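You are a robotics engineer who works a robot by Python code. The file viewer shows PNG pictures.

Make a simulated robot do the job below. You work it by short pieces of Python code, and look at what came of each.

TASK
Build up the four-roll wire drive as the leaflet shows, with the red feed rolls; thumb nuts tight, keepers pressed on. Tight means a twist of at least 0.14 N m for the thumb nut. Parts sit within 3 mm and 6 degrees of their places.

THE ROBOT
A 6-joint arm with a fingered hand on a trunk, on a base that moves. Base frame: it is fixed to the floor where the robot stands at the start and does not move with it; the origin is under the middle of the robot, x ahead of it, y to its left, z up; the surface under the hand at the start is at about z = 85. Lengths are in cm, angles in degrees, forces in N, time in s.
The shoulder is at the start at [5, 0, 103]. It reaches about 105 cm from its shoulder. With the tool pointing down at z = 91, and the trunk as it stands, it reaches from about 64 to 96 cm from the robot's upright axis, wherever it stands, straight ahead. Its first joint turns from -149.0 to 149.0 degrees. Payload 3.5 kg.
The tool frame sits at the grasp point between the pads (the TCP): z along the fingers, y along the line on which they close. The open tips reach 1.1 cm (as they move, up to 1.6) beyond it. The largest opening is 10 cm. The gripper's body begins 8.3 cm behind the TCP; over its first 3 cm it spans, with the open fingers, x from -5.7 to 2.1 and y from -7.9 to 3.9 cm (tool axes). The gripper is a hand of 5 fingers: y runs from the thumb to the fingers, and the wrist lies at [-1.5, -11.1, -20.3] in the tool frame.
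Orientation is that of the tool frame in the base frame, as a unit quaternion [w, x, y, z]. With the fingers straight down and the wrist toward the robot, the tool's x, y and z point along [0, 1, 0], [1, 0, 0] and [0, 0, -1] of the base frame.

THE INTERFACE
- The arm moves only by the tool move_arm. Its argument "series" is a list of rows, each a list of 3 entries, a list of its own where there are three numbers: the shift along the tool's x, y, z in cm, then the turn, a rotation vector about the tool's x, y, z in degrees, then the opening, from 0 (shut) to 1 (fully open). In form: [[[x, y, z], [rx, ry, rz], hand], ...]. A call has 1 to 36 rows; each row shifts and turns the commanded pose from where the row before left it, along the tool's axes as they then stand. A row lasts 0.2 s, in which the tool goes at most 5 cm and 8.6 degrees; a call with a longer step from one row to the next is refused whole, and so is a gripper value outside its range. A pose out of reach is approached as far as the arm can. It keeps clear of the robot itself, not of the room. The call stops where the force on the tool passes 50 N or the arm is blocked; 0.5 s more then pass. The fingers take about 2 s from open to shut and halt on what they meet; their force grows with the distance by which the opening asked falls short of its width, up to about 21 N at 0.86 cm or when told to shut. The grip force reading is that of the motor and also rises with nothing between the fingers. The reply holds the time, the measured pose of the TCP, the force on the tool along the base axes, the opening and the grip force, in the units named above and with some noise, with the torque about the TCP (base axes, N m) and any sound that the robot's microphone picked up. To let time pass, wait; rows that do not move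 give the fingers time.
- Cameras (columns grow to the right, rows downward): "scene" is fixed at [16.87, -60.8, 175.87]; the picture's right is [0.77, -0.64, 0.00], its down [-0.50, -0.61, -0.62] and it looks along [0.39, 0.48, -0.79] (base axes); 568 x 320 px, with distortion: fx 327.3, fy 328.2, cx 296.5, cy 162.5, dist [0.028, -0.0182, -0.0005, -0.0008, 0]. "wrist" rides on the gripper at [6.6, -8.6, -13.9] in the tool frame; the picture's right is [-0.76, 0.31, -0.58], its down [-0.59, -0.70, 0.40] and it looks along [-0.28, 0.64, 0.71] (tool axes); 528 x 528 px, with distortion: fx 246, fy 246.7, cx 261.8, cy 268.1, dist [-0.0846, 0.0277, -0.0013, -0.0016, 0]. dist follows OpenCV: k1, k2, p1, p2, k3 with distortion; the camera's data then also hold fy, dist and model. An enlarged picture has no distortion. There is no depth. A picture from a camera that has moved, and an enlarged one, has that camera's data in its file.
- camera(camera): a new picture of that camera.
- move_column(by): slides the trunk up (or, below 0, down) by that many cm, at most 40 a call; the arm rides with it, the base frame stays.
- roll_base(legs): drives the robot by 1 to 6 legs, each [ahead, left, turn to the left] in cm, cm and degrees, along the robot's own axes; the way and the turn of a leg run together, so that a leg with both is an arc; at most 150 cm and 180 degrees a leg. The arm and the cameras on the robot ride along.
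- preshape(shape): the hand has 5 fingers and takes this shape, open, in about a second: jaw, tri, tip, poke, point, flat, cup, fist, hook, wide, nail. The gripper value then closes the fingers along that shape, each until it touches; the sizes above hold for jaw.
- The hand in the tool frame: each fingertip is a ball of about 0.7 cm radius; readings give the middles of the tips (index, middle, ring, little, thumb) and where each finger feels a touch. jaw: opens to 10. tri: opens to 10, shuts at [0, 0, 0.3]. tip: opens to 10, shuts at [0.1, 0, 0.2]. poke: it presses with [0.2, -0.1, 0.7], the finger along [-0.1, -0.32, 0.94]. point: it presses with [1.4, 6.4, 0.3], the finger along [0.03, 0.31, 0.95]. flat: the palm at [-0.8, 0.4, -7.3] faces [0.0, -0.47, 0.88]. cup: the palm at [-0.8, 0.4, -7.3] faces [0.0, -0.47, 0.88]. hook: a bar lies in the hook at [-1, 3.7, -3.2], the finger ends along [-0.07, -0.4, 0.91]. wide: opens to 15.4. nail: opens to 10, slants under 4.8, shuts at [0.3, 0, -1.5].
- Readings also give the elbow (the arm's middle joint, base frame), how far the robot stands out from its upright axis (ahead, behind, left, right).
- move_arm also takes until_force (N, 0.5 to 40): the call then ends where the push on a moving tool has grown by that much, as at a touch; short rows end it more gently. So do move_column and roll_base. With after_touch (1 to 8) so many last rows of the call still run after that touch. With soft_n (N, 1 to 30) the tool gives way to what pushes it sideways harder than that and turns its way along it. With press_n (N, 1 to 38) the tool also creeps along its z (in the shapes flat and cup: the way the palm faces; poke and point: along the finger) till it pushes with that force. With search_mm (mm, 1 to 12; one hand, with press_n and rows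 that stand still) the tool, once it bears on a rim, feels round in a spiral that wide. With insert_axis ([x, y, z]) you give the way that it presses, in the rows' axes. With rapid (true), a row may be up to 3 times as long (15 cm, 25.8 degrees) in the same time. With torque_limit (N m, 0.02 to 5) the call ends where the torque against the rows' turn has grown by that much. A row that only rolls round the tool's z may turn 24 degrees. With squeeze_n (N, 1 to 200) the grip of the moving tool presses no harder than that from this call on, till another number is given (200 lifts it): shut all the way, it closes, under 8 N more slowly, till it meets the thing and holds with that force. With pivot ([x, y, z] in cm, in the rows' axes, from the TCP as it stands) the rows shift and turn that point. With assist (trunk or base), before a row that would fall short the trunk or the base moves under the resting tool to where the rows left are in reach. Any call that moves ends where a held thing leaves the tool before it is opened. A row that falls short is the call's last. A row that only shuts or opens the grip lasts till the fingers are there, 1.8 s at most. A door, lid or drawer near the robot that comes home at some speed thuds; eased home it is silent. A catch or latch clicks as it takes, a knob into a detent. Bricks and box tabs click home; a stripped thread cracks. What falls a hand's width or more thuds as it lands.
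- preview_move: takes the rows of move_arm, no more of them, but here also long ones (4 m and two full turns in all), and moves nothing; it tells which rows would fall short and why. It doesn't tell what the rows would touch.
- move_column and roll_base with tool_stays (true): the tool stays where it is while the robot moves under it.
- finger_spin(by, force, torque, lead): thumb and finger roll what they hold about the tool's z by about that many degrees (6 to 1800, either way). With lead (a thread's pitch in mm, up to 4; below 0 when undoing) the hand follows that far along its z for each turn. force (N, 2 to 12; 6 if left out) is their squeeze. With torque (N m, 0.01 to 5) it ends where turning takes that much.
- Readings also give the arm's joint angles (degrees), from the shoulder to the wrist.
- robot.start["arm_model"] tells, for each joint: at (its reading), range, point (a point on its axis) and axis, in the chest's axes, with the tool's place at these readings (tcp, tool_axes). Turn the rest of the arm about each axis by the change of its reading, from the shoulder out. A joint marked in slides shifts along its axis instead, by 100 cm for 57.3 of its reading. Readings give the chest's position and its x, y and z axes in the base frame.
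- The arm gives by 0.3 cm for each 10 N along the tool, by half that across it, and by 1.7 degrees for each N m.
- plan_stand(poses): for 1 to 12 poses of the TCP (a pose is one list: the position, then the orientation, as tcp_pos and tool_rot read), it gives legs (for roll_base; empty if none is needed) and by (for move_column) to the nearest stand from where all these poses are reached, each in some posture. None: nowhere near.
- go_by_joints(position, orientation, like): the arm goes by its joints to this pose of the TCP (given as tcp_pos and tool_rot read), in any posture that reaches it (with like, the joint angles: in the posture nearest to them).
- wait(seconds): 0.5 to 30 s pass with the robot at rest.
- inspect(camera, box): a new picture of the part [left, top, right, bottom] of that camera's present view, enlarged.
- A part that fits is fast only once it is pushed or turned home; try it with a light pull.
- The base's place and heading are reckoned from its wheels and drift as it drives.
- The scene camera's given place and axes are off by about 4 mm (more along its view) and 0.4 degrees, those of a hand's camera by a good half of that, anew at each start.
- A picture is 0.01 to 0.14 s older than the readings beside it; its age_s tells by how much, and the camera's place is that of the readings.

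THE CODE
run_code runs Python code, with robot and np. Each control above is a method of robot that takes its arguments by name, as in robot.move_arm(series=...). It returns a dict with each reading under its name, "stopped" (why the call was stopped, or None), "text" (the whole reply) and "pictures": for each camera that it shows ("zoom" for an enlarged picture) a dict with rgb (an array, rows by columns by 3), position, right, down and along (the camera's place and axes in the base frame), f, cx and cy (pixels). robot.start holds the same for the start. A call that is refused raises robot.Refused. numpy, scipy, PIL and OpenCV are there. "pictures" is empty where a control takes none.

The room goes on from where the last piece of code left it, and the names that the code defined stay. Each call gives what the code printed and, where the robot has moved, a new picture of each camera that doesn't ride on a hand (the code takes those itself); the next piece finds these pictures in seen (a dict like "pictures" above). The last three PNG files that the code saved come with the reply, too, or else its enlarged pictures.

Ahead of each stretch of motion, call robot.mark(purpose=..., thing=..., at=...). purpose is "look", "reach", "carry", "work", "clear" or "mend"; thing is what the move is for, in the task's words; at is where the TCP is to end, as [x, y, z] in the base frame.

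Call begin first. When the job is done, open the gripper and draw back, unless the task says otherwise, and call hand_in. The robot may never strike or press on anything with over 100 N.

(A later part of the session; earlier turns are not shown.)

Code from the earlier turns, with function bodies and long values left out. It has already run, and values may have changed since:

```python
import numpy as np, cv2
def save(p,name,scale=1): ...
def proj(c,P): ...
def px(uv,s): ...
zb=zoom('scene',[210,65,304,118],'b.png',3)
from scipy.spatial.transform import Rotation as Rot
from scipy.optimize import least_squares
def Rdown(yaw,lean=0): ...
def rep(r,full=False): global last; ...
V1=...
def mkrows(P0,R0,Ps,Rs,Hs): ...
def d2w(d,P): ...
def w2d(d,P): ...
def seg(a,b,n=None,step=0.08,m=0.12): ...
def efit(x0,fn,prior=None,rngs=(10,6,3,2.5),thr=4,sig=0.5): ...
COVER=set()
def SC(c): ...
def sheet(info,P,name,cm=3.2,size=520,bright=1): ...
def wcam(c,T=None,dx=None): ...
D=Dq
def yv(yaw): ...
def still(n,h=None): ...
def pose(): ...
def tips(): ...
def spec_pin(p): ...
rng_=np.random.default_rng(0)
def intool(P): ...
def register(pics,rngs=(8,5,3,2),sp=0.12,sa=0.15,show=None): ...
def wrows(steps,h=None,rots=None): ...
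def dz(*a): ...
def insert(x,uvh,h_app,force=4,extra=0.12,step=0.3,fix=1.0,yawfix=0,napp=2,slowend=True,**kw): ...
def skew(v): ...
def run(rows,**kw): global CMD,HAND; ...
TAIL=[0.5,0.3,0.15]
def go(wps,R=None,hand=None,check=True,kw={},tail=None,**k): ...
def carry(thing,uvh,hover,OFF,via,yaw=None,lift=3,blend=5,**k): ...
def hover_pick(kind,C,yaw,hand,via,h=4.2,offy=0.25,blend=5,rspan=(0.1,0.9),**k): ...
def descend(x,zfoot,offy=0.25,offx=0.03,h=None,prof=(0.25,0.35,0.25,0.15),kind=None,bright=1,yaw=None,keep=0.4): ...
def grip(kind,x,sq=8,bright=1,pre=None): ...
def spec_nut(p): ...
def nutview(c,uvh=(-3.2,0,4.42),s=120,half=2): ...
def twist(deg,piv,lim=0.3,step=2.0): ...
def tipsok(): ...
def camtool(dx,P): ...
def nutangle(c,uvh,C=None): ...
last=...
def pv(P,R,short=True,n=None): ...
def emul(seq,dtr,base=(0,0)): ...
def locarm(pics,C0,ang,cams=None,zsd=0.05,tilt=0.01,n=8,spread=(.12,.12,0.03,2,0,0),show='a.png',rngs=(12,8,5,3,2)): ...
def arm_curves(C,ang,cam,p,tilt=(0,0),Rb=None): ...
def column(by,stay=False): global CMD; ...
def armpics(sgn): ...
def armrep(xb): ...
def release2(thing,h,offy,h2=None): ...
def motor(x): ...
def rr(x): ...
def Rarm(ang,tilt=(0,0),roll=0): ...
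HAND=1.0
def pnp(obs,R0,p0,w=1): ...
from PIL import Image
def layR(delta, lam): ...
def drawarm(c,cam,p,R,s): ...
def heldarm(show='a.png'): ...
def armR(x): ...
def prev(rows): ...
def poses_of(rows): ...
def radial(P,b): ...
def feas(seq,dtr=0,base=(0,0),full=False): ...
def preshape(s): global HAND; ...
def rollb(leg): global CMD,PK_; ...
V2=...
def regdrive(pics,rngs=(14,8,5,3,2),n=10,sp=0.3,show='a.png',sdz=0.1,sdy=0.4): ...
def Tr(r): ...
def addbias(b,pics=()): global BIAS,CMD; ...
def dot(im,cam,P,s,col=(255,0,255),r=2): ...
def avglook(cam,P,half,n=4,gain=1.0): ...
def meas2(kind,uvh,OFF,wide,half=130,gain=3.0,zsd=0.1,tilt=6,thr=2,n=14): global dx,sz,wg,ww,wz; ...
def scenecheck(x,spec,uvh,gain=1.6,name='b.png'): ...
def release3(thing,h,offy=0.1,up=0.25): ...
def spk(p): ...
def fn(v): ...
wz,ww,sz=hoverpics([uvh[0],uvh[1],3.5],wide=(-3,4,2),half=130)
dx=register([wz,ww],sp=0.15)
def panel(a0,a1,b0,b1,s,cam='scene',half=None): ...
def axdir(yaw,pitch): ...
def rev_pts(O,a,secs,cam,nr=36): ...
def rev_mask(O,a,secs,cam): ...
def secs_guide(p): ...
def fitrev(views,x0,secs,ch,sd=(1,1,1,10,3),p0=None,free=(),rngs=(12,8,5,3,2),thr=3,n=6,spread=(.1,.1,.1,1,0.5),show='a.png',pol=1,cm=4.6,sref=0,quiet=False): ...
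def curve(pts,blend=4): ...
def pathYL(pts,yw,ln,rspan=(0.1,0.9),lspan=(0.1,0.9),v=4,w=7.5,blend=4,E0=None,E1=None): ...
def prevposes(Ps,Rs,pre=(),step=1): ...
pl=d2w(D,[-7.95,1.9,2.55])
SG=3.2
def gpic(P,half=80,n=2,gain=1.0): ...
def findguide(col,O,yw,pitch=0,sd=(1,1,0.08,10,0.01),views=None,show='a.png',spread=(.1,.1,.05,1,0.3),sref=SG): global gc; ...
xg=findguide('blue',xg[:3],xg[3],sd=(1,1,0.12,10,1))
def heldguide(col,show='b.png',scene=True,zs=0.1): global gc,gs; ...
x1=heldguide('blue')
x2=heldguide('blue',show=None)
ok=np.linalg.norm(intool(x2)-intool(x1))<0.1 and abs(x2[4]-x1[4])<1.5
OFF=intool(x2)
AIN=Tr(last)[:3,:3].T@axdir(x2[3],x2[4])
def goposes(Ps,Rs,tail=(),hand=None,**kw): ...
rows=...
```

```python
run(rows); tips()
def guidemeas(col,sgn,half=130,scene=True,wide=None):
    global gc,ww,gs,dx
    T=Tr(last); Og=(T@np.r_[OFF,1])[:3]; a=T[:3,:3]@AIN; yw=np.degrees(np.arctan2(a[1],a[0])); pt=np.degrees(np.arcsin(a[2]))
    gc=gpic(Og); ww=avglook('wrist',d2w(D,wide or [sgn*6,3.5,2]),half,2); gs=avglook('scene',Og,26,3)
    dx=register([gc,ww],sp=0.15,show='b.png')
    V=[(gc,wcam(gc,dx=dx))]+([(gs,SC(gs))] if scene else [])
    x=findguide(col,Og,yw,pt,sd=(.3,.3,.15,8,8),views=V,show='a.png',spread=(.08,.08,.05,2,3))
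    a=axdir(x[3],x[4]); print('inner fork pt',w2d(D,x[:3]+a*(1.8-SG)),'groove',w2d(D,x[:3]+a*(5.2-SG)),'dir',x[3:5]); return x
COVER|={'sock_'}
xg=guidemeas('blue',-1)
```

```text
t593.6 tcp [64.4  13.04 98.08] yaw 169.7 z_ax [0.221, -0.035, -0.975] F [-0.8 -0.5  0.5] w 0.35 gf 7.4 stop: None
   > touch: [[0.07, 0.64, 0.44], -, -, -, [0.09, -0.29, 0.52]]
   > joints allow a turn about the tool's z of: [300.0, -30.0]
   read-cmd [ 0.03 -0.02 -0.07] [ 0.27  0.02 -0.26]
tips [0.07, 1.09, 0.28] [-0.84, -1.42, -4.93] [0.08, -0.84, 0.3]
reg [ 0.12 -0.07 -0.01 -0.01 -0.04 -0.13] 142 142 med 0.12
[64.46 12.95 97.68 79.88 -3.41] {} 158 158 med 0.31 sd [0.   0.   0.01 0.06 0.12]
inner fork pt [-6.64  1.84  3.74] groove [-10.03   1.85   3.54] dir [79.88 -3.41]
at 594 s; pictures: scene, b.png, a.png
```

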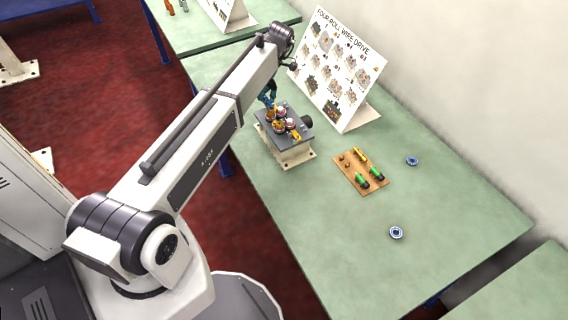

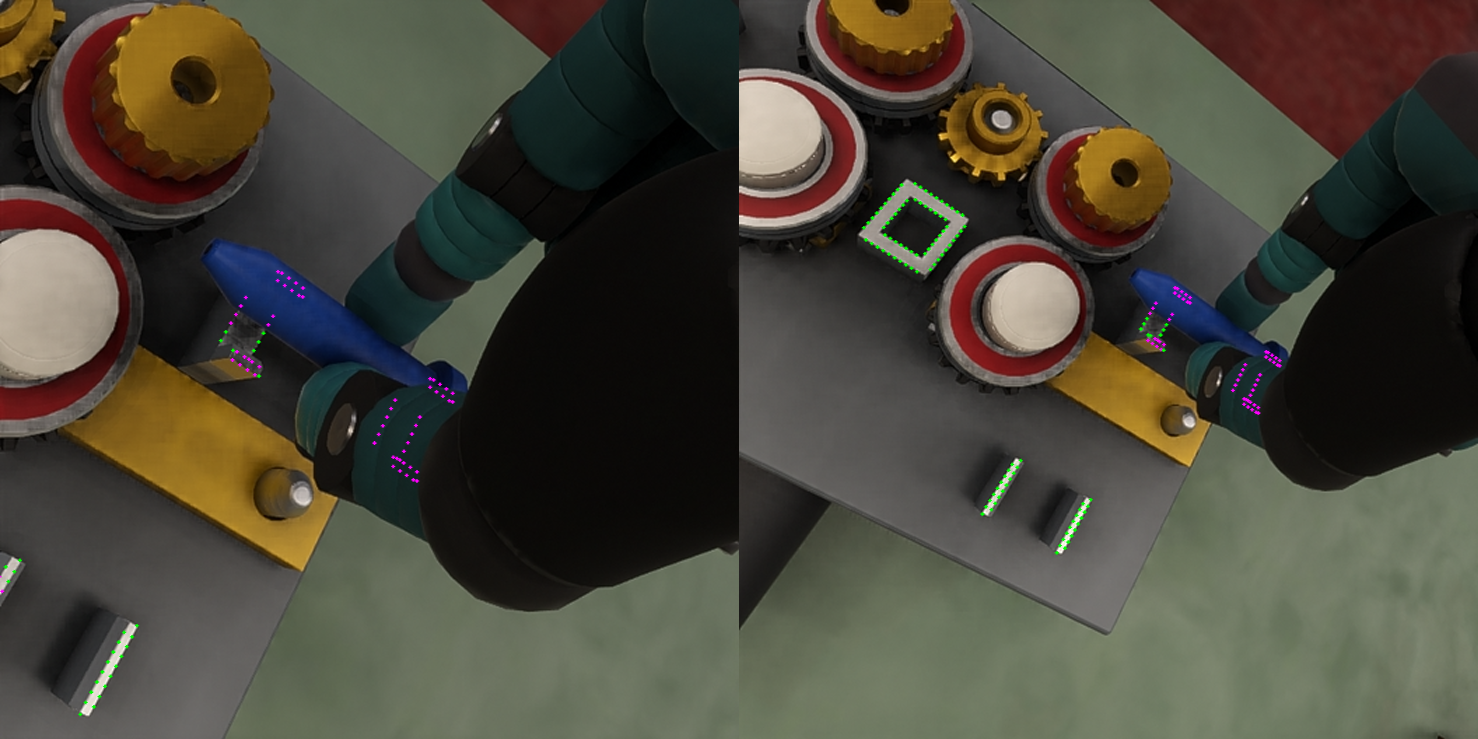

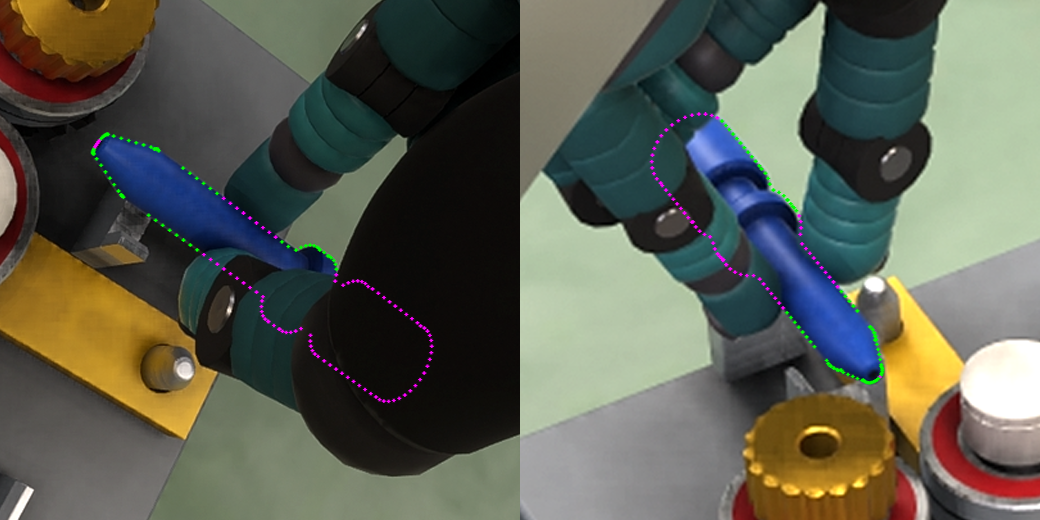

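```python
def gx(x,pitch=None):
    p=x[4] if pitch is None else pitch; n=np.cross(yv(x[3]),[0,0,1]); return np.r_[x[:3],p*n[:2]]
insert(gx(xg,-2.9),[-8.0,1.9,2.245],3.3,force=3,yawfix=D['yaw']+90-xg[3],napp=2,step=0.2,extra=0.2)
xg=guidemeas('blue',-1)
```

```text
t596.5 tcp [64.4  12.89 96.67] yaw 169.6 z_ax [0.232, 0.008, -0.973] F [-0.4 -0.2  1.2] w 0.33 gf 7.2 stop: stopped in row 10: the force on the tool changed by as much as was asked; the commanded pose now lies on the row's line, as far along as the tool got
   > touch: [[0.05, 0.59, 0.39], -, -, -, [0.03, -0.27, 0.35]]
   > joints allow a turn about the tool's z of: [300.0, -30.0]
   > stopped in row 10: the force on the tool changed by as much as was asked; the commanded pose now lies on the row's line, as far along as the tool got
   read-cmd [-0.02 -0.1   0.14] [-0.16 -0.1   0.16]
tips [0.07, 1.09, 0.28] [-0.84, -1.42, -4.93] [0.08, -0.84, 0.3]
foot now about h=2.25 (seat 2.25)
reg [ 0.16  0.01  0.1   0.01  0.12 -0.04] 163 162 med 0.12
[64.48 12.97 96.25 79.83 -1.07] {} 143 142 med 0.31 sd [0.   0.   0.01 0.06 0.13]
inner fork pt [-6.66  1.86  2.26] groove [-10.06   1.87   2.2 ] dir [79.83 -1.07]
at 597 s; pictures: scene, b.png, a.png
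```

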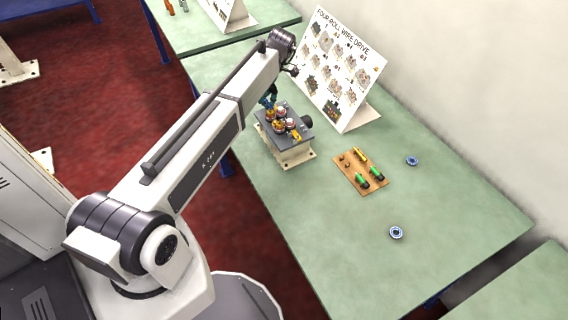

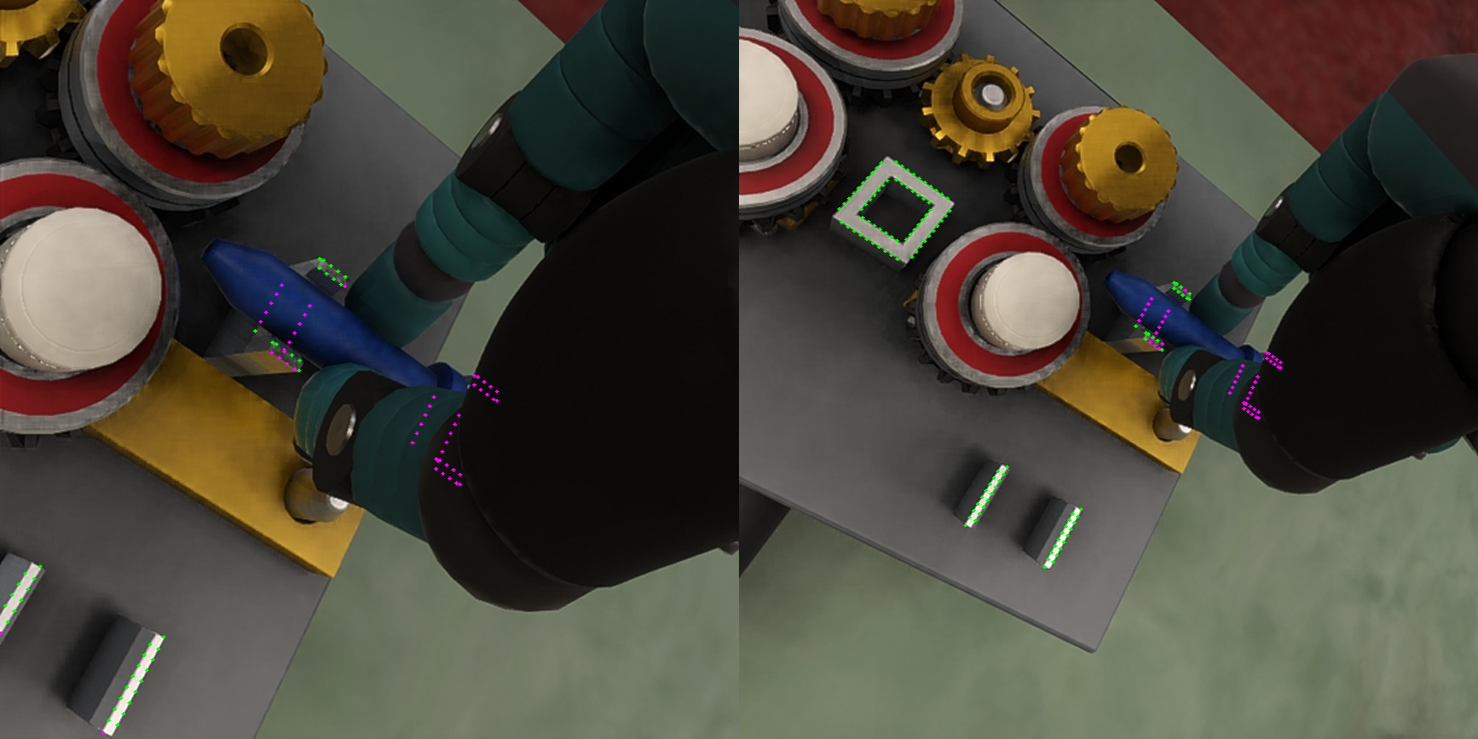

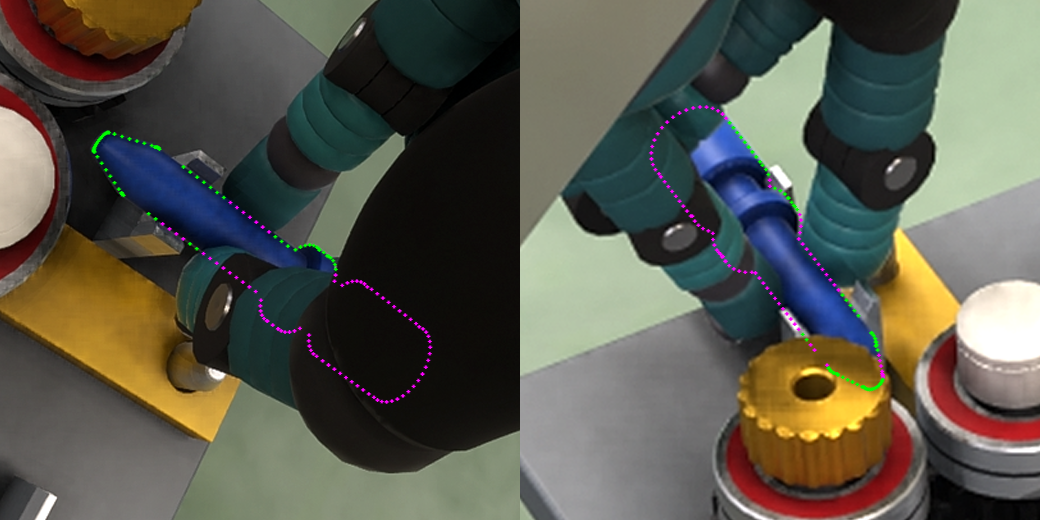

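```python
robot.mark(purpose='clear',thing='blue guide',at=(pose()[0]+[0,0,4]).tolist())
run(still(1,0.14)+[[[0,0.12,-0.15],[0,0,0],0.14]]); tips(); COVER.add('guideL')
xg=guidemeas('blue',-1)
c1,c2,c3=wcam(V1['cg']),wcam(V2['cg']),SC(zb); s3=938/568
# corners: (a: +1 back, b: +1 left, t: 1 top)
OB=[(c1,(-1,1,1),(167,267)),(c1,(-1,-1,1),(232,325)),(c1,(1,-1,1),(346,265)),(c1,(1,1,1),(289,212)),(c1,(-1,1,0),(167,328)),(c1,(-1,-1,0),(231,378)),(c1,(1,-1,0),(339,319)),
(c2,(-1,1,1),(238,188)),(c2,(1,-1,1),(303,251)),(c2,(1,1,1),(304,234)),(c2,(1,-1,0),(282,309)),
(c3,(-1,1,1),px((463,86),s3)),(c3,(-1,-1,1),px((479,106),s3)),(c3,(1,-1,1),px((535,87),s3)),(c3,(1,1,1),px((520,68),s3)),(c3,(1,-1,0),px((538,131),s3))]
def f(v):
    o=[]
    for c,(a,b,t),uv in OB:
        k={id(c1):0,id(c2):1,id(c3):2}[id(c)]
        P=np.r_[v[:2],v[2]+t*v[6]]+yv(v[3])*a*v[4]+yv(v[3]+90)*b*v[5]; o.append(proj(c,P)-uv+v[7+2*k:9+2*k])
    return np.r_[np.concatenate(o),v[7:]/3]
s=least_squares(f,np.r_[78,38.5,86.6,-10,1.3,0.8,2.2,np.zeros(6)]); print(s.x.round(2),np.abs(s.fun).max()); CGv=s.x
```

```text
t598.2 tcp [64.28 13.06 96.79] yaw 169.6 z_ax [0.232, 0.008, -0.973] F [-0.4  0.2 -0.2] w 1.33 gf 0.0 stop: None
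   > joints allow a turn about the tool's z of: [300.0, -30.0]
   read-cmd [0.01 0.07 0.  ] [-0.16 -0.1   0.16]
tips [0.09, 1.38, 0.36] [-0.95, -1.27, -3.72] [-0.05, -1.62, 0.31]
reg [ 0.02 -0.07  0.07 -0.    0.06 -0.05] 129 129 med 0.12
[64.5  12.99 96.27 80.15 -0.8 ] {} 150 149 med 0.34 sd [0.   0.   0.01 0.08 0.19]
inner fork pt [-6.69  1.89  2.27] groove [-10.09   1.88   2.23] dir [80.15 -0.8 ]
[ 77.57  37.92  87.07 -10.1    1.3    0.78   2.3    3.2    2.09   0.51  -0.22   1.34   2.06] 2.9831750470990057
at 598 s; pictures: scene, b.png, a.png
```

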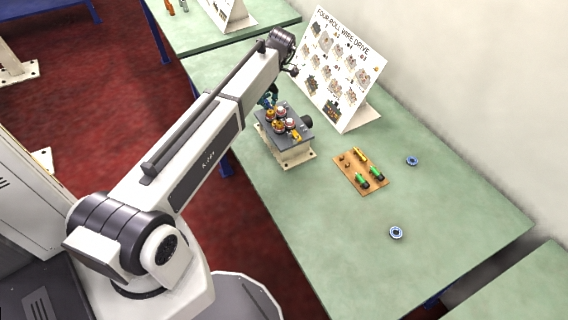

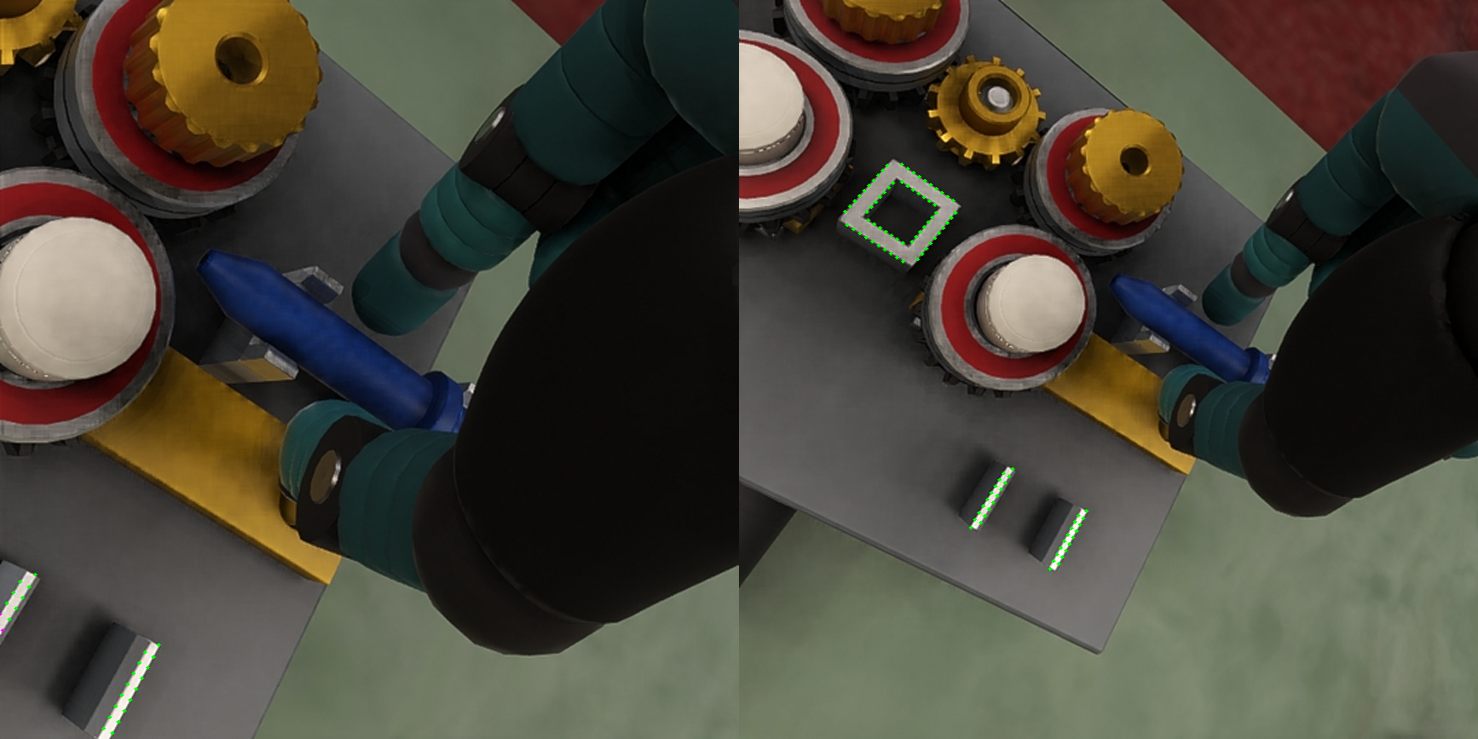

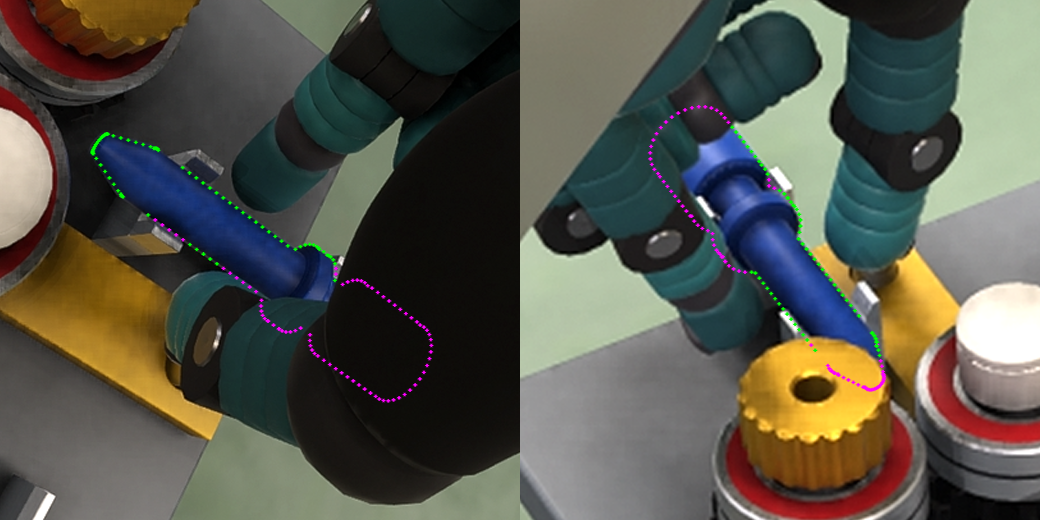

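```python
def Rr_(yaw,lean=0,roll=0): return Rdown(yaw,lean)@Rot.from_euler('y',roll,degrees=True).as_matrix()
cgp=np.array([77.57,37.92,89.37-0.5+0.3]); sk=d2w(D,[0,2.9,3.95-0.5+0.3]); p0,R0=pose()
def unwind(): return [(p0+[0,0,3],R0),(np.array([68,17,100.]),Rdown(130,10)),(np.array([70,21,100.]),Rdown(80,5)),(np.array([73,27,99.]),Rdown(30))]
for roll in (0,4,8,12):
    R=Rr_(-10,0,roll)
    print(roll,'pick',prevposes([cgp+[0,0,6],cgp+[0,0,2.5],cgp],[R]*3,unwind()),'| place',prevposes([sk+[2,4,5],sk+[0,0,4.5],sk+[0,0,2],sk],[R]*4,unwind()))
gr=d2w(D,[8.0,1.9,2.55])
for ln in (10,15,20,25):
    R=Rdown(-10,ln); print('right guide lean',ln,prevposes([gr+[3,0,4],gr+[0,0,3.5],gr+[0,0,1.5],gr],[R]*4,unwind()))
```

```text
0 pick [(6, [78.0, 38.0, 89.0], -10)] n=1 joint 3 at its end (1 is at the shoulder); short by 0.9 cm and 0.0 deg | place ok
4 pick ok | place ok
8 pick ok | place ok
12 pick ok | place [(5, [64.0, 5.0, 102.0], -10), (6, [64.0, 5.0, 100.0], -10), (7, [64.0, 5.0, 98.0], -10)] n=3 joint 3 at its end (1 is at the shoulder); short by 1.2 cm and 0.0 deg
right guide lean 10 [(5, [62.0, -3.0, 100.0], -10), (6, [62.0, -3.0, 98.0], -10), (7, [62.0, -3.0, 97.0], -10)] n=3 joint 3 at its end (1 is at the shoulder); short by 0.8 cm and 0.0 deg
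right guide lean 15 ok
right guide lean 20 ok
right guide lean 25 ok
at 598 s; pictures: scene
```

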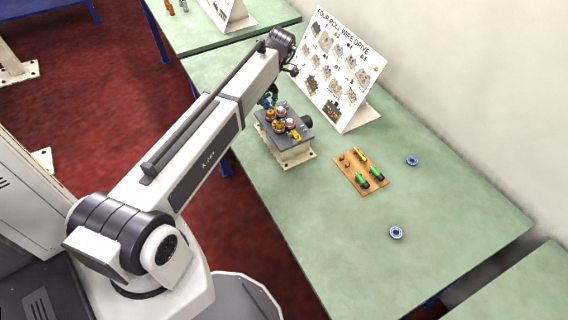

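```python
Rc_=Rr_(-10,0,6); E1=Rot.from_euler('y',6,degrees=True).as_matrix()
p0,R0=pose(); E0=Rdown(170,13).T@R0
t=cgp+[0,0,2.5]; robot.mark(purpose='reach',thing='centre guide',at=cgp.tolist())
Ps,Rs=pathYL([p0,p0+[0.4,0,3.6],[70,23,100.3],[76.5,36,98],t+[0,0,2.5],t+[0,0,0.45]],(170,-10),(13,0),rspan=(0.05,0.93),lspan=(0.3,0.7),w=8.4,blend=3,E0=E0,E1=E1)
Ps,Rs,rows=goposes(Ps,Rs,tail=(0.3,0.15),hand=lambda n:np.interp(np.arange(n),[0,5,12,n],[HAND,HAND,0.42,0.42])); print(len(rows))
run(rows); tips()
BX=dict(a=1.3,b=0.79,H=2.3)
def boxR(x): return Rot.from_rotvec(np.radians([x[4],x[5],0])).as_matrix()@Rot.from_euler('z',x[3],degrees=True).as_matrix()
def box_curves(x,cam,vis):
    R=boxR(x); a,b,H=BX['a'],BX['b'],BX['H']; L=[]
    cs=[np.array(q,float) for q in ((-a,-b,0),(a,-b,0),(a,b,0),(-a,b,0))]; dn=np.array([0,0,-H])
    for i in range(4):
        L.append(seg(cs[i],cs[(i+1)%4],14 if i%2==0 else 9))
        if vis[i] or vis[i-1]: L.append(seg(cs[i],cs[i]+dn*0.55,7))
        if vis[i]: L.append(seg(cs[i]+dn,cs[(i+1)%4]+dn,8))
    P=np.vstack([l[0] for l in L])@R.T+x[:3]; T=np.vstack([l[1] for l in L])@R.T; return P,T,np.zeros(len(P))
def locbox(views,x0,sd=(1,1,0.1,10,0.01,0.01),n=10,spread=(.12,.12,.05,2,0,0),show='a.png',rngs=(12,8,5,3,2),thr=2.5):
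    x0=np.array(x0,float); best=None; vis=[]
    for c,cc in views:
        d=boxR(x0).T@(np.array(cc['position'])-x0[:3]); vis.append([d[1]<-BX['b']-0.8,d[0]>BX['a']+0.8,d[1]>BX['b']+0.8,d[0]<-BX['a']-0.8])
    def fn(x): return [(c,cc,*box_curves(x,cc,v),[0.8,0.5,-0.6],min(1,c['f']/1200) if 'T' in c else 0.5) for (c,cc),v in zip(views,vis)]
    for s in np.vstack([np.zeros(6),rng_.normal(size=(n,6))*spread]):
        try: x,info=efit(x0+s,fn,lambda x:(x-x0)/np.array(sd),rngs,thr)
        except Exception: continue
        sc=info['inl']-20*info['med']
        if best is None or sc>best[0]: best=(sc,x,info)
    _,x,info=best; print('block top',x.round(2),info['n'],info['inl'],'med %.2f'%info['med'],info['sd'].round(2))
    if show: sheet(info,x[:3]-[0,0,1],show,3.2,620,1.2)
    return x
gc=avglook('wrist',np.array([77.57,37.92,88.6]),55,2)
xb=locbox([(gc,wcam(gc))],[77.57,37.92,89.37,-10.1,0,0],spread=(.2,.2,.05,1,0,0),n=16); print('in tool',intool(xb))
```

```text
38
t605.9 tcp [77.25 38.07 92.03] yaw -9.8 z_ax [0.016, 0.108, -0.994] F [0.1 0.3 0.2] w 3.68 gf 0.1 stop: None
   > joints allow a turn about the tool's z of: [10.0, -90.0]
   read-cmd [-0.1   0.01 -0.09] [0.27 0.09 0.18]
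t606.5 tcp [77.41 37.96 91.67] yaw -9.7 z_ax [0.015, 0.109, -0.994] F [0.3 0.1 0.3] w 3.68 gf 0.2 stop: None
   > joints allow a turn about the tool's z of: [10.0, -90.0]
   read-cmd [ 0.08 -0.1   0.04] [0.36 0.15 0.34]
tips [0.11, 2.82, 0.35] [-0.85, -1.26, -3.2] [-0.04, -2.84, 0.29]
block top [77.72 37.96 89.2  -9.62 -0.   -0.  ] 47 47 med 0.12 [0.01 0.01 0.02 0.15 0.01 0.01]
in tool [-0.12  0.08  2.47]
at 607 s; pictures: scene, a.png
```

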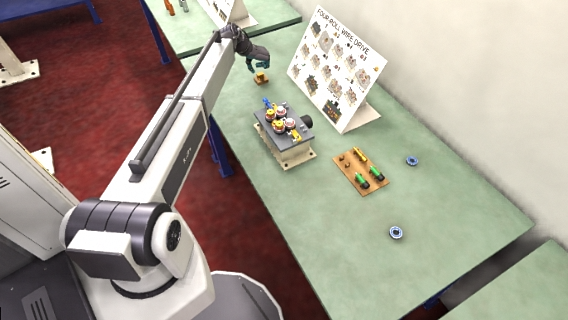

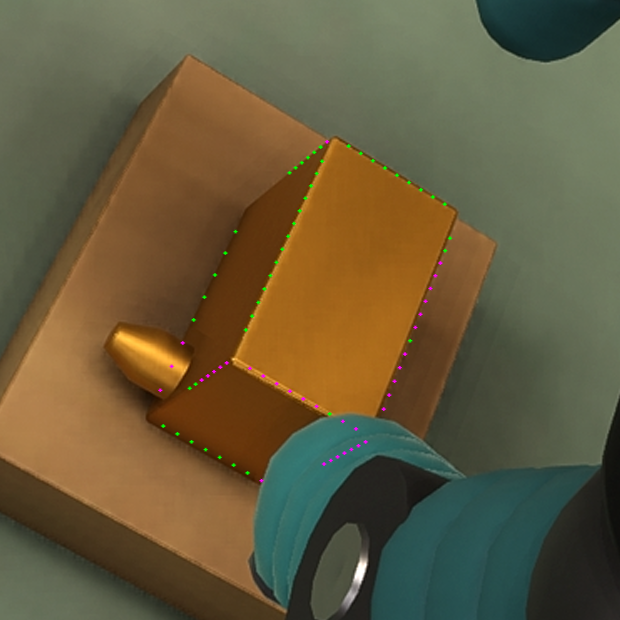

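```python
gs=avglook('scene',np.array([77.57,37.92,88.6]),20,3)
for b_ in (0.77,0.8):
    BX['b']=b_; xb=locbox([(gc,wcam(gc)),(gs,SC(gs))],xb,sd=(1,1,0.3,10,0.01,0.01),spread=(.08,.08,.08,0.5,0,0),n=10,thr=1.5); print('in tool',intool(xb))
```

```text
block top [77.69 37.97 89.13 -9.83 -0.   -0.  ] 122 122 med 0.27 [0.   0.   0.   0.15 0.01 0.01]
in tool [-0.13  0.04  2.54]
block top [77.67 37.99 89.11 -9.74 -0.   -0.  ] 117 107 med 0.24 [0.   0.   0.   0.11 0.01 0.01]
in tool [-0.11  0.02  2.56]
at 607 s; pictures: a.png
```

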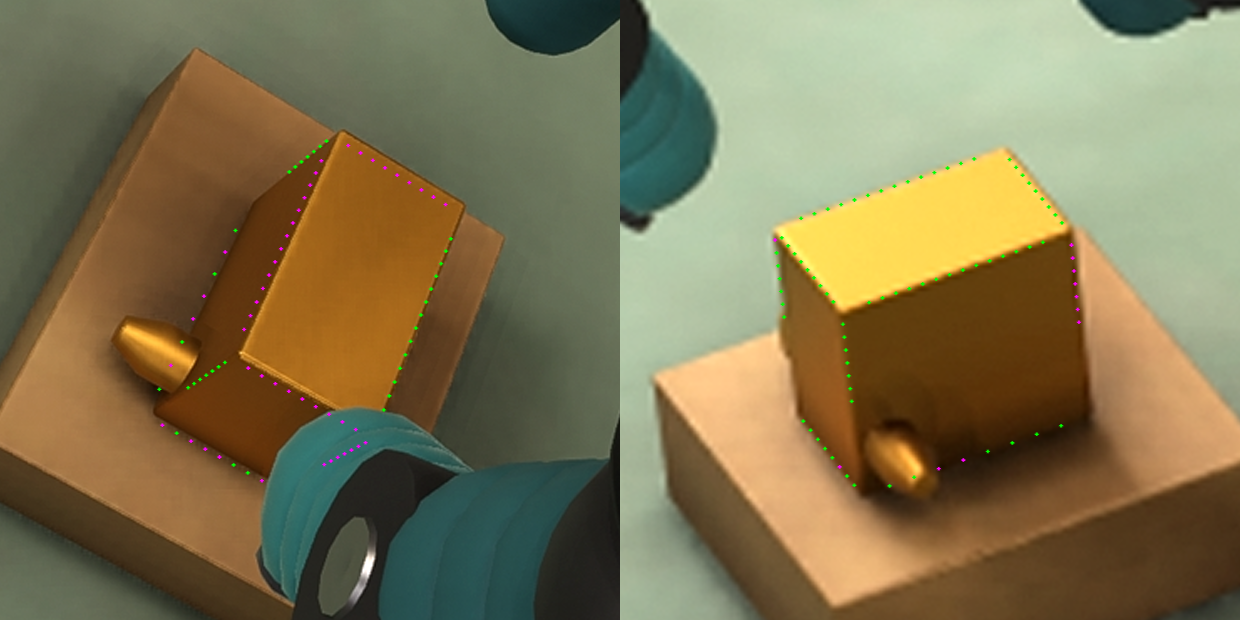

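```python
BX['b']=0.78
xb=locbox([(gc,wcam(gc))],[77.72,37.96,89.25,-9.7,0,0],sd=(1,1,0.15,10,0.01,0.01),spread=(.05,.05,.08,0.5,0,0),n=10,thr=1.5,show=None,rngs=(6,4,3,2))
T=Tr(last); dP=xb[:3]-[0,0,0.52]-T[:3,:3]@[0.04,0.03,0.3]-T[:3,3]; print(dP)
run(wrows([dP*[l,l,z] for l,z in zip((0.5,0.5,0,0),(0.25,0.35,0.25,0.15))])); tips()
gc=avglook('wrist',xb[:3]-[0,0,0.8],55,2)
xb=locbox([(gc,wcam(gc))],xb,sd=(1,1,0.15,10,0.01,0.01),spread=(.1,.1,.08,0.5,0,0),n=12,thr=1.5); print('in tool',intool(xb))
```

```text
block top [77.82 37.91 89.02 -9.45 -0.    0.  ] 67 67 med 0.25 [0.01 0.01 0.03 0.12 0.01 0.01]
[ 0.15  0.02 -2.88]
t607.7 tcp [77.44 38.16 88.77] yaw -9.8 z_ax [0.017, 0.111, -0.994] F [ 0.8 -0.4 -0.8] w 3.68 gf 0.0 stop: None
   > joints allow a turn about the tool's z of: [0.0, -90.0]
   read-cmd [-0.04  0.08  0.02] [0.43 0.07 0.17]
tips [0.11, 2.82, 0.35] [-0.85, -1.26, -3.2] [-0.04, -2.84, 0.29]
block top [77.75 37.96 88.92 -9.67 -0.    0.  ] 65 65 med 0.17 [0.01 0.01 0.02 0.11 0.01 0.01]
in tool [-0.03  0.1  -0.16]
at 608 s; pictures: scene, a.png
```

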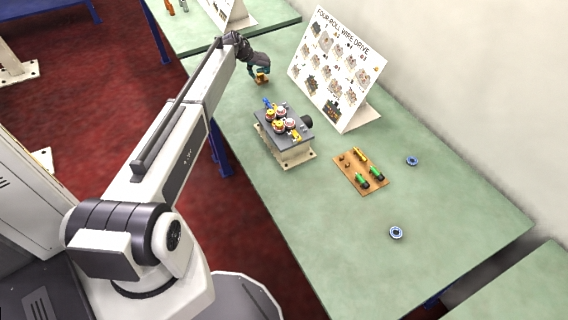

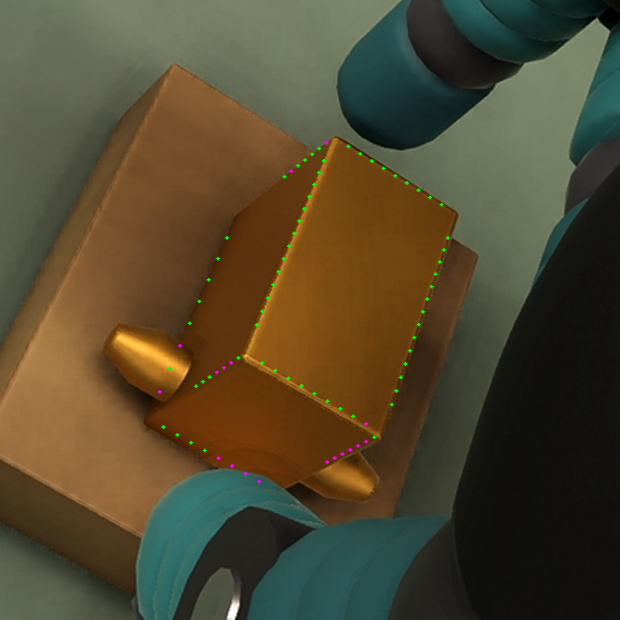

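```python
gs=avglook('scene',np.array([77.57,37.92,88.9]),20,4); cs=SC(gs); T=Tr(last)
im=np.ascontiguousarray(cv2.resize(np.asarray(gs['rgb']).astype(np.uint8),None,fx=2,fy=2,interpolation=cv2.INTER_CUBIC))
for t_,r_ in ((last['fingertips'][0],0.65),(last['fingertips'][4],0.75)):
    Pw=(T@np.r_[t_,1])[:3]; a=np.radians(np.arange(0,360,10)); dot(im,cs,Pw+r_*(np.cos(a)[:,None]*np.array(cs['right'])+np.sin(a)[:,None]*np.array(cs['down'])),2,(255,0,255),1)
cw=wcam(gc); o=np.array(cw['position'])
for z,col in ((88.92,(0,255,0)),(89.3,(0,0,255))):
    k=(z-o[2])/(xb[2]-o[2]); cs_=np.array([xb[:3]+yv(xb[3])*a*1.3+yv(xb[3]+90)*b*0.78 for a in(-1,1) for b in(-1,1)]); dot(im,cs,o+(cs_-o)*k,2,col,3)
Image.fromarray(im).save('a.png')
```

```text
at 608 s; pictures: a.png
```

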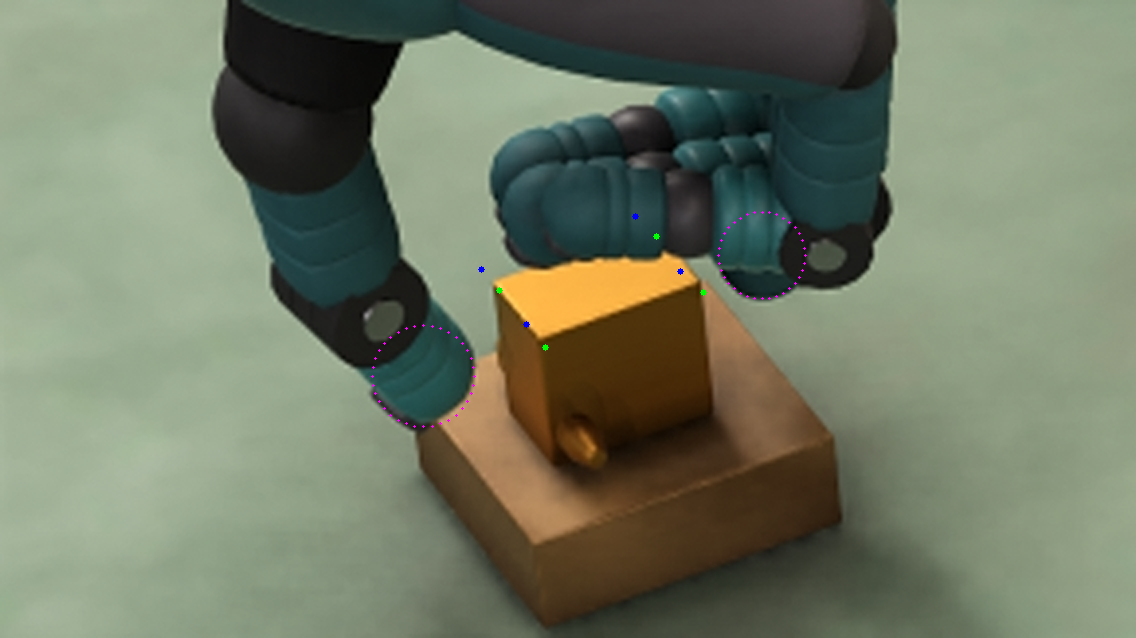

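```python
run(wrows([[0,0,0.13]])+still(1,0.0),squeeze_n=8); tips()
k=(89.05-o[2])/(xb[2]-o[2]); top0=o+(xb[:3]-o)*k
BX['a']=1.3*k; BX['b']=0.78*k; BX['H']=2.3*k; print(BX)
gc=avglook('wrist',top0-[0,0,0.8],55,2)
xb=locbox([(gc,wcam(gc))],np.r_[top0,xb[3],0,0],sd=(1,1,0.05,10,2,2),spread=(.1,.1,.03,0.5,0.5,0.5),n=12,thr=1.5); OFF=intool(xb); print('in tool',OFF)
robot.mark(purpose='carry',thing='centre guide',at=sk.tolist())
run(wrows(dz(-0.25,-0.45,-0.55,-0.55,-0.5,-0.3)),until_force=6); tips()
gs=avglook('scene',top0+[0,0,1.2],20,3); save(gs,'b.png',2)
T=Tr(last); gc=avglook('wrist',(T@np.r_[OFF,1])[:3]-[0,0,0.8],55,2)
xb=locbox([(gc,wcam(gc))],np.r_[(T@np.r_[OFF,1])[:3],xb[3],0,0],sd=(1,1,0.05,10,4,4),spread=(.1,.1,.03,1,1,1),n=12,thr=1.5); print('in tool',intool(xb))
```

```text
t609.5 tcp [77.64 38.15 88.82] yaw -9.8 z_ax [0.015, 0.109, -0.994] F [-0.9  0.1 -0.5] w 2.74 gf 7.3 stop: None
   > touch: [[0.02, 1.43, 0.31], -, -, -, [-0.05, -1.31, 0.2]]
   > joints allow a turn about the tool's z of: [0.0, -90.0]
   read-cmd [ 0.17  0.05 -0.07] [0.35 0.15 0.17]
tips [0.02, 1.83, 0.43] [-0.83, -1.44, -3.97] [0.01, -1.89, 0.28]
{'a': np.float64(1.2883080666777997), 'b': np.float64(0.7729848400066799), 'H': np.float64(2.2793142718145685)}
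block top [ 77.87  38.13  89.06 -10.77   0.42   3.13] 45 45 med 0.18 [0.01 0.01 0.03 0.17 0.16 0.25]
in tool [ 0.15 -0.02 -0.23]
t611.0 tcp [77.49 38.08 91.51] yaw -9.8 z_ax [0.015, 0.109, -0.994] F [ 0.   0.3 -1. ] w 2.72 gf 8.2 stop: None
   > touch: [[0.08, 1.41, 0.34], -, -, -, [0.0, -1.35, 0.19]]
   > joints allow a turn about the tool's z of: [10.0, -90.0]
   read-cmd [ 0.02 -0.02  0.02] [0.35 0.15 0.17]
tips [0.04, 1.86, 0.35] [-0.73, -1.61, -4.78] [0.01, -1.89, 0.28]
block top [ 77.73  38.06  91.74 -10.16   0.42   0.99] 48 47 med 0.13 [0.01 0.01 0.03 0.14 0.14 0.33]
in tool [ 0.14 -0.   -0.22]
at 611 s; pictures: scene, b.png, a.png
```

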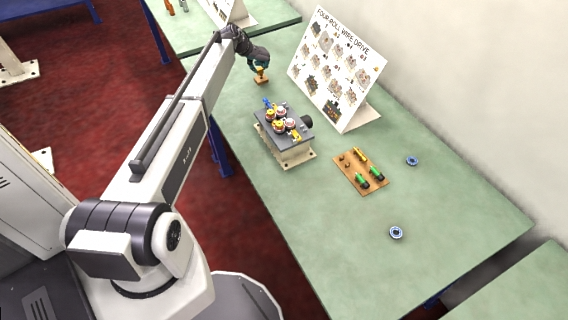

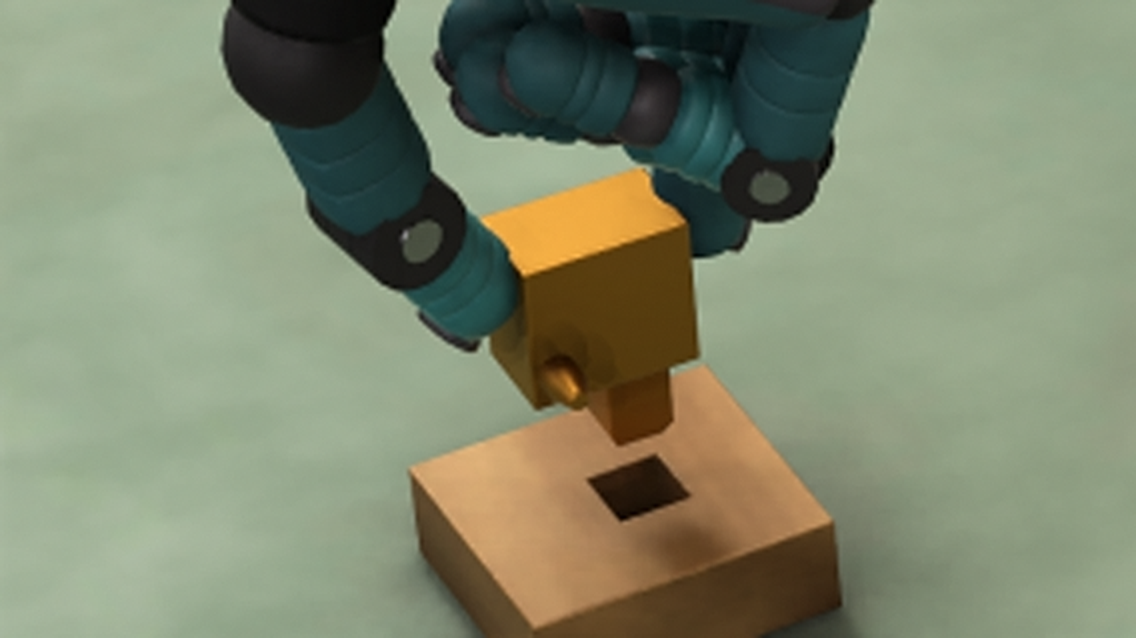

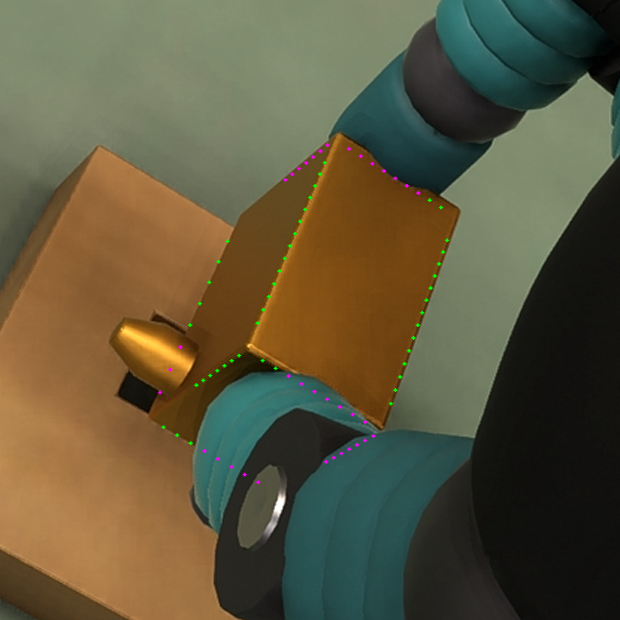

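```python
cs=SC(gs); OB=[((-1,-1,1),(524,274)),((1,-1,1),(686,224)),((1,1,1),(641,168)),((-1,-1,0),(537,408)),((1,-1,0),(698,355))]
def f(v):
    c0=np.r_[v[:2],xb[2]]; yw=xb[3]; P=lambda a,b,z:c0+yv(yw)*a+yv(yw+90)*b+[0,0,z]
    o=[proj(cs,P(a*v[2],b*0.78,(t-1)*v[3]))-px(uv,2) for (a,b,t),uv in OB]
    pg=lambda a,b,z:proj(cs,P(v[4]+a,b,-v[3]-z))
    o+=[pg(-v[5],-v[5],v[6]-0.25)-px((611,428),2),pg(v[5],-v[5],v[6]-0.25)-px((673,416),2),pg(-v[5]+0.12,-v[5]+0.12,v[6])-px((620,445),2),pg(v[5]-0.12,-v[5]+0.12,v[6])-px((661,433),2)]
    return np.concatenate(o)
s=least_squares(f,[xb[0],xb[1],1.3,2.28,0.4,0.52,1.4]); print('a,H,peg offset,half,length',s.x[2:].round(2),np.abs(s.fun).max())
PEG=s.x[4:]; OFF=intool(xb); Rin=Tr(last)[:3,:3].T@boxR(xb)
Rt=Rot.from_euler('z',D['yaw'],degrees=True).as_matrix()@Rin.T
t=d2w(D,[0,2.9,2.15+1.4+2.28])-Rt@OFF; p0=pose()[0]; print(t)
go([p0+[0,0,2],[73,24,101.5],[68,9,102.8],t+[0,0,2.8],t],Rt,blend=3.5,tail=TAIL,v=3.6); tips()
T=Tr(last); Pg=(T@np.r_[OFF,1])[:3]
gc=avglook('wrist',Pg-[0,0,1.5],60,2); ww=avglook('wrist',d2w(D,[0,5,2]),150,2); gs=avglook('scene',Pg-[0,0,2.5],20,3)
dx=register([gc,ww],sp=0.15,show='c.png')
save(gs,'b.png',2)
xb=locbox([(gc,wcam(gc,dx=dx))],np.r_[Pg,D['yaw'],0,0],sd=(1,1,0.1,10,4,4),spread=(.1,.1,.03,1,1,1),n=12,thr=1.5); print('top',w2d(D,xb[:3]))
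```

```text
a,H,peg offset,half,length [1.31 2.31 0.42 0.47 1.41] 3.764415925809999
[64.08  4.73 99.61]
t614.1 tcp [ 64.06   4.96 101.51] yaw -9.5 z_ax [0.027, 0.104, -0.994] F [-0.1 -0.3 -0.4] w 2.64 gf 7.9 stop: None
   > touch: [[0.05, 1.38, 0.28], -, -, -, [-0.16, -1.28, 0.29]]
   > out of reach, approached as far as the arm can: row 13 (row 13: joint 3 at its end (1 is at the shoulder); short by 0.4 cm and 0.0 degrees)
   > joints allow a turn about the tool's z of: [100.0, 0.0]
   read-cmd [0.2  0.09 1.9 ] [0.12 0.27 0.14]
tips [0.04, 1.86, 0.35] [-0.77, -1.6, -4.96] [-0.04, -1.75, 0.24]
reg [ 0.04  0.03 -0.04 -0.08  0.11  0.14] 198 197 med 0.21
block top [ 64.2    4.88 101.91  -8.19   0.18   0.36] 55 54 med 0.19 [0.01 0.01 0.03 0.14 0.13 0.23]
top [-0.05  2.99  7.89]
at 614 s; pictures: scene, c.png, b.png, a.png
```

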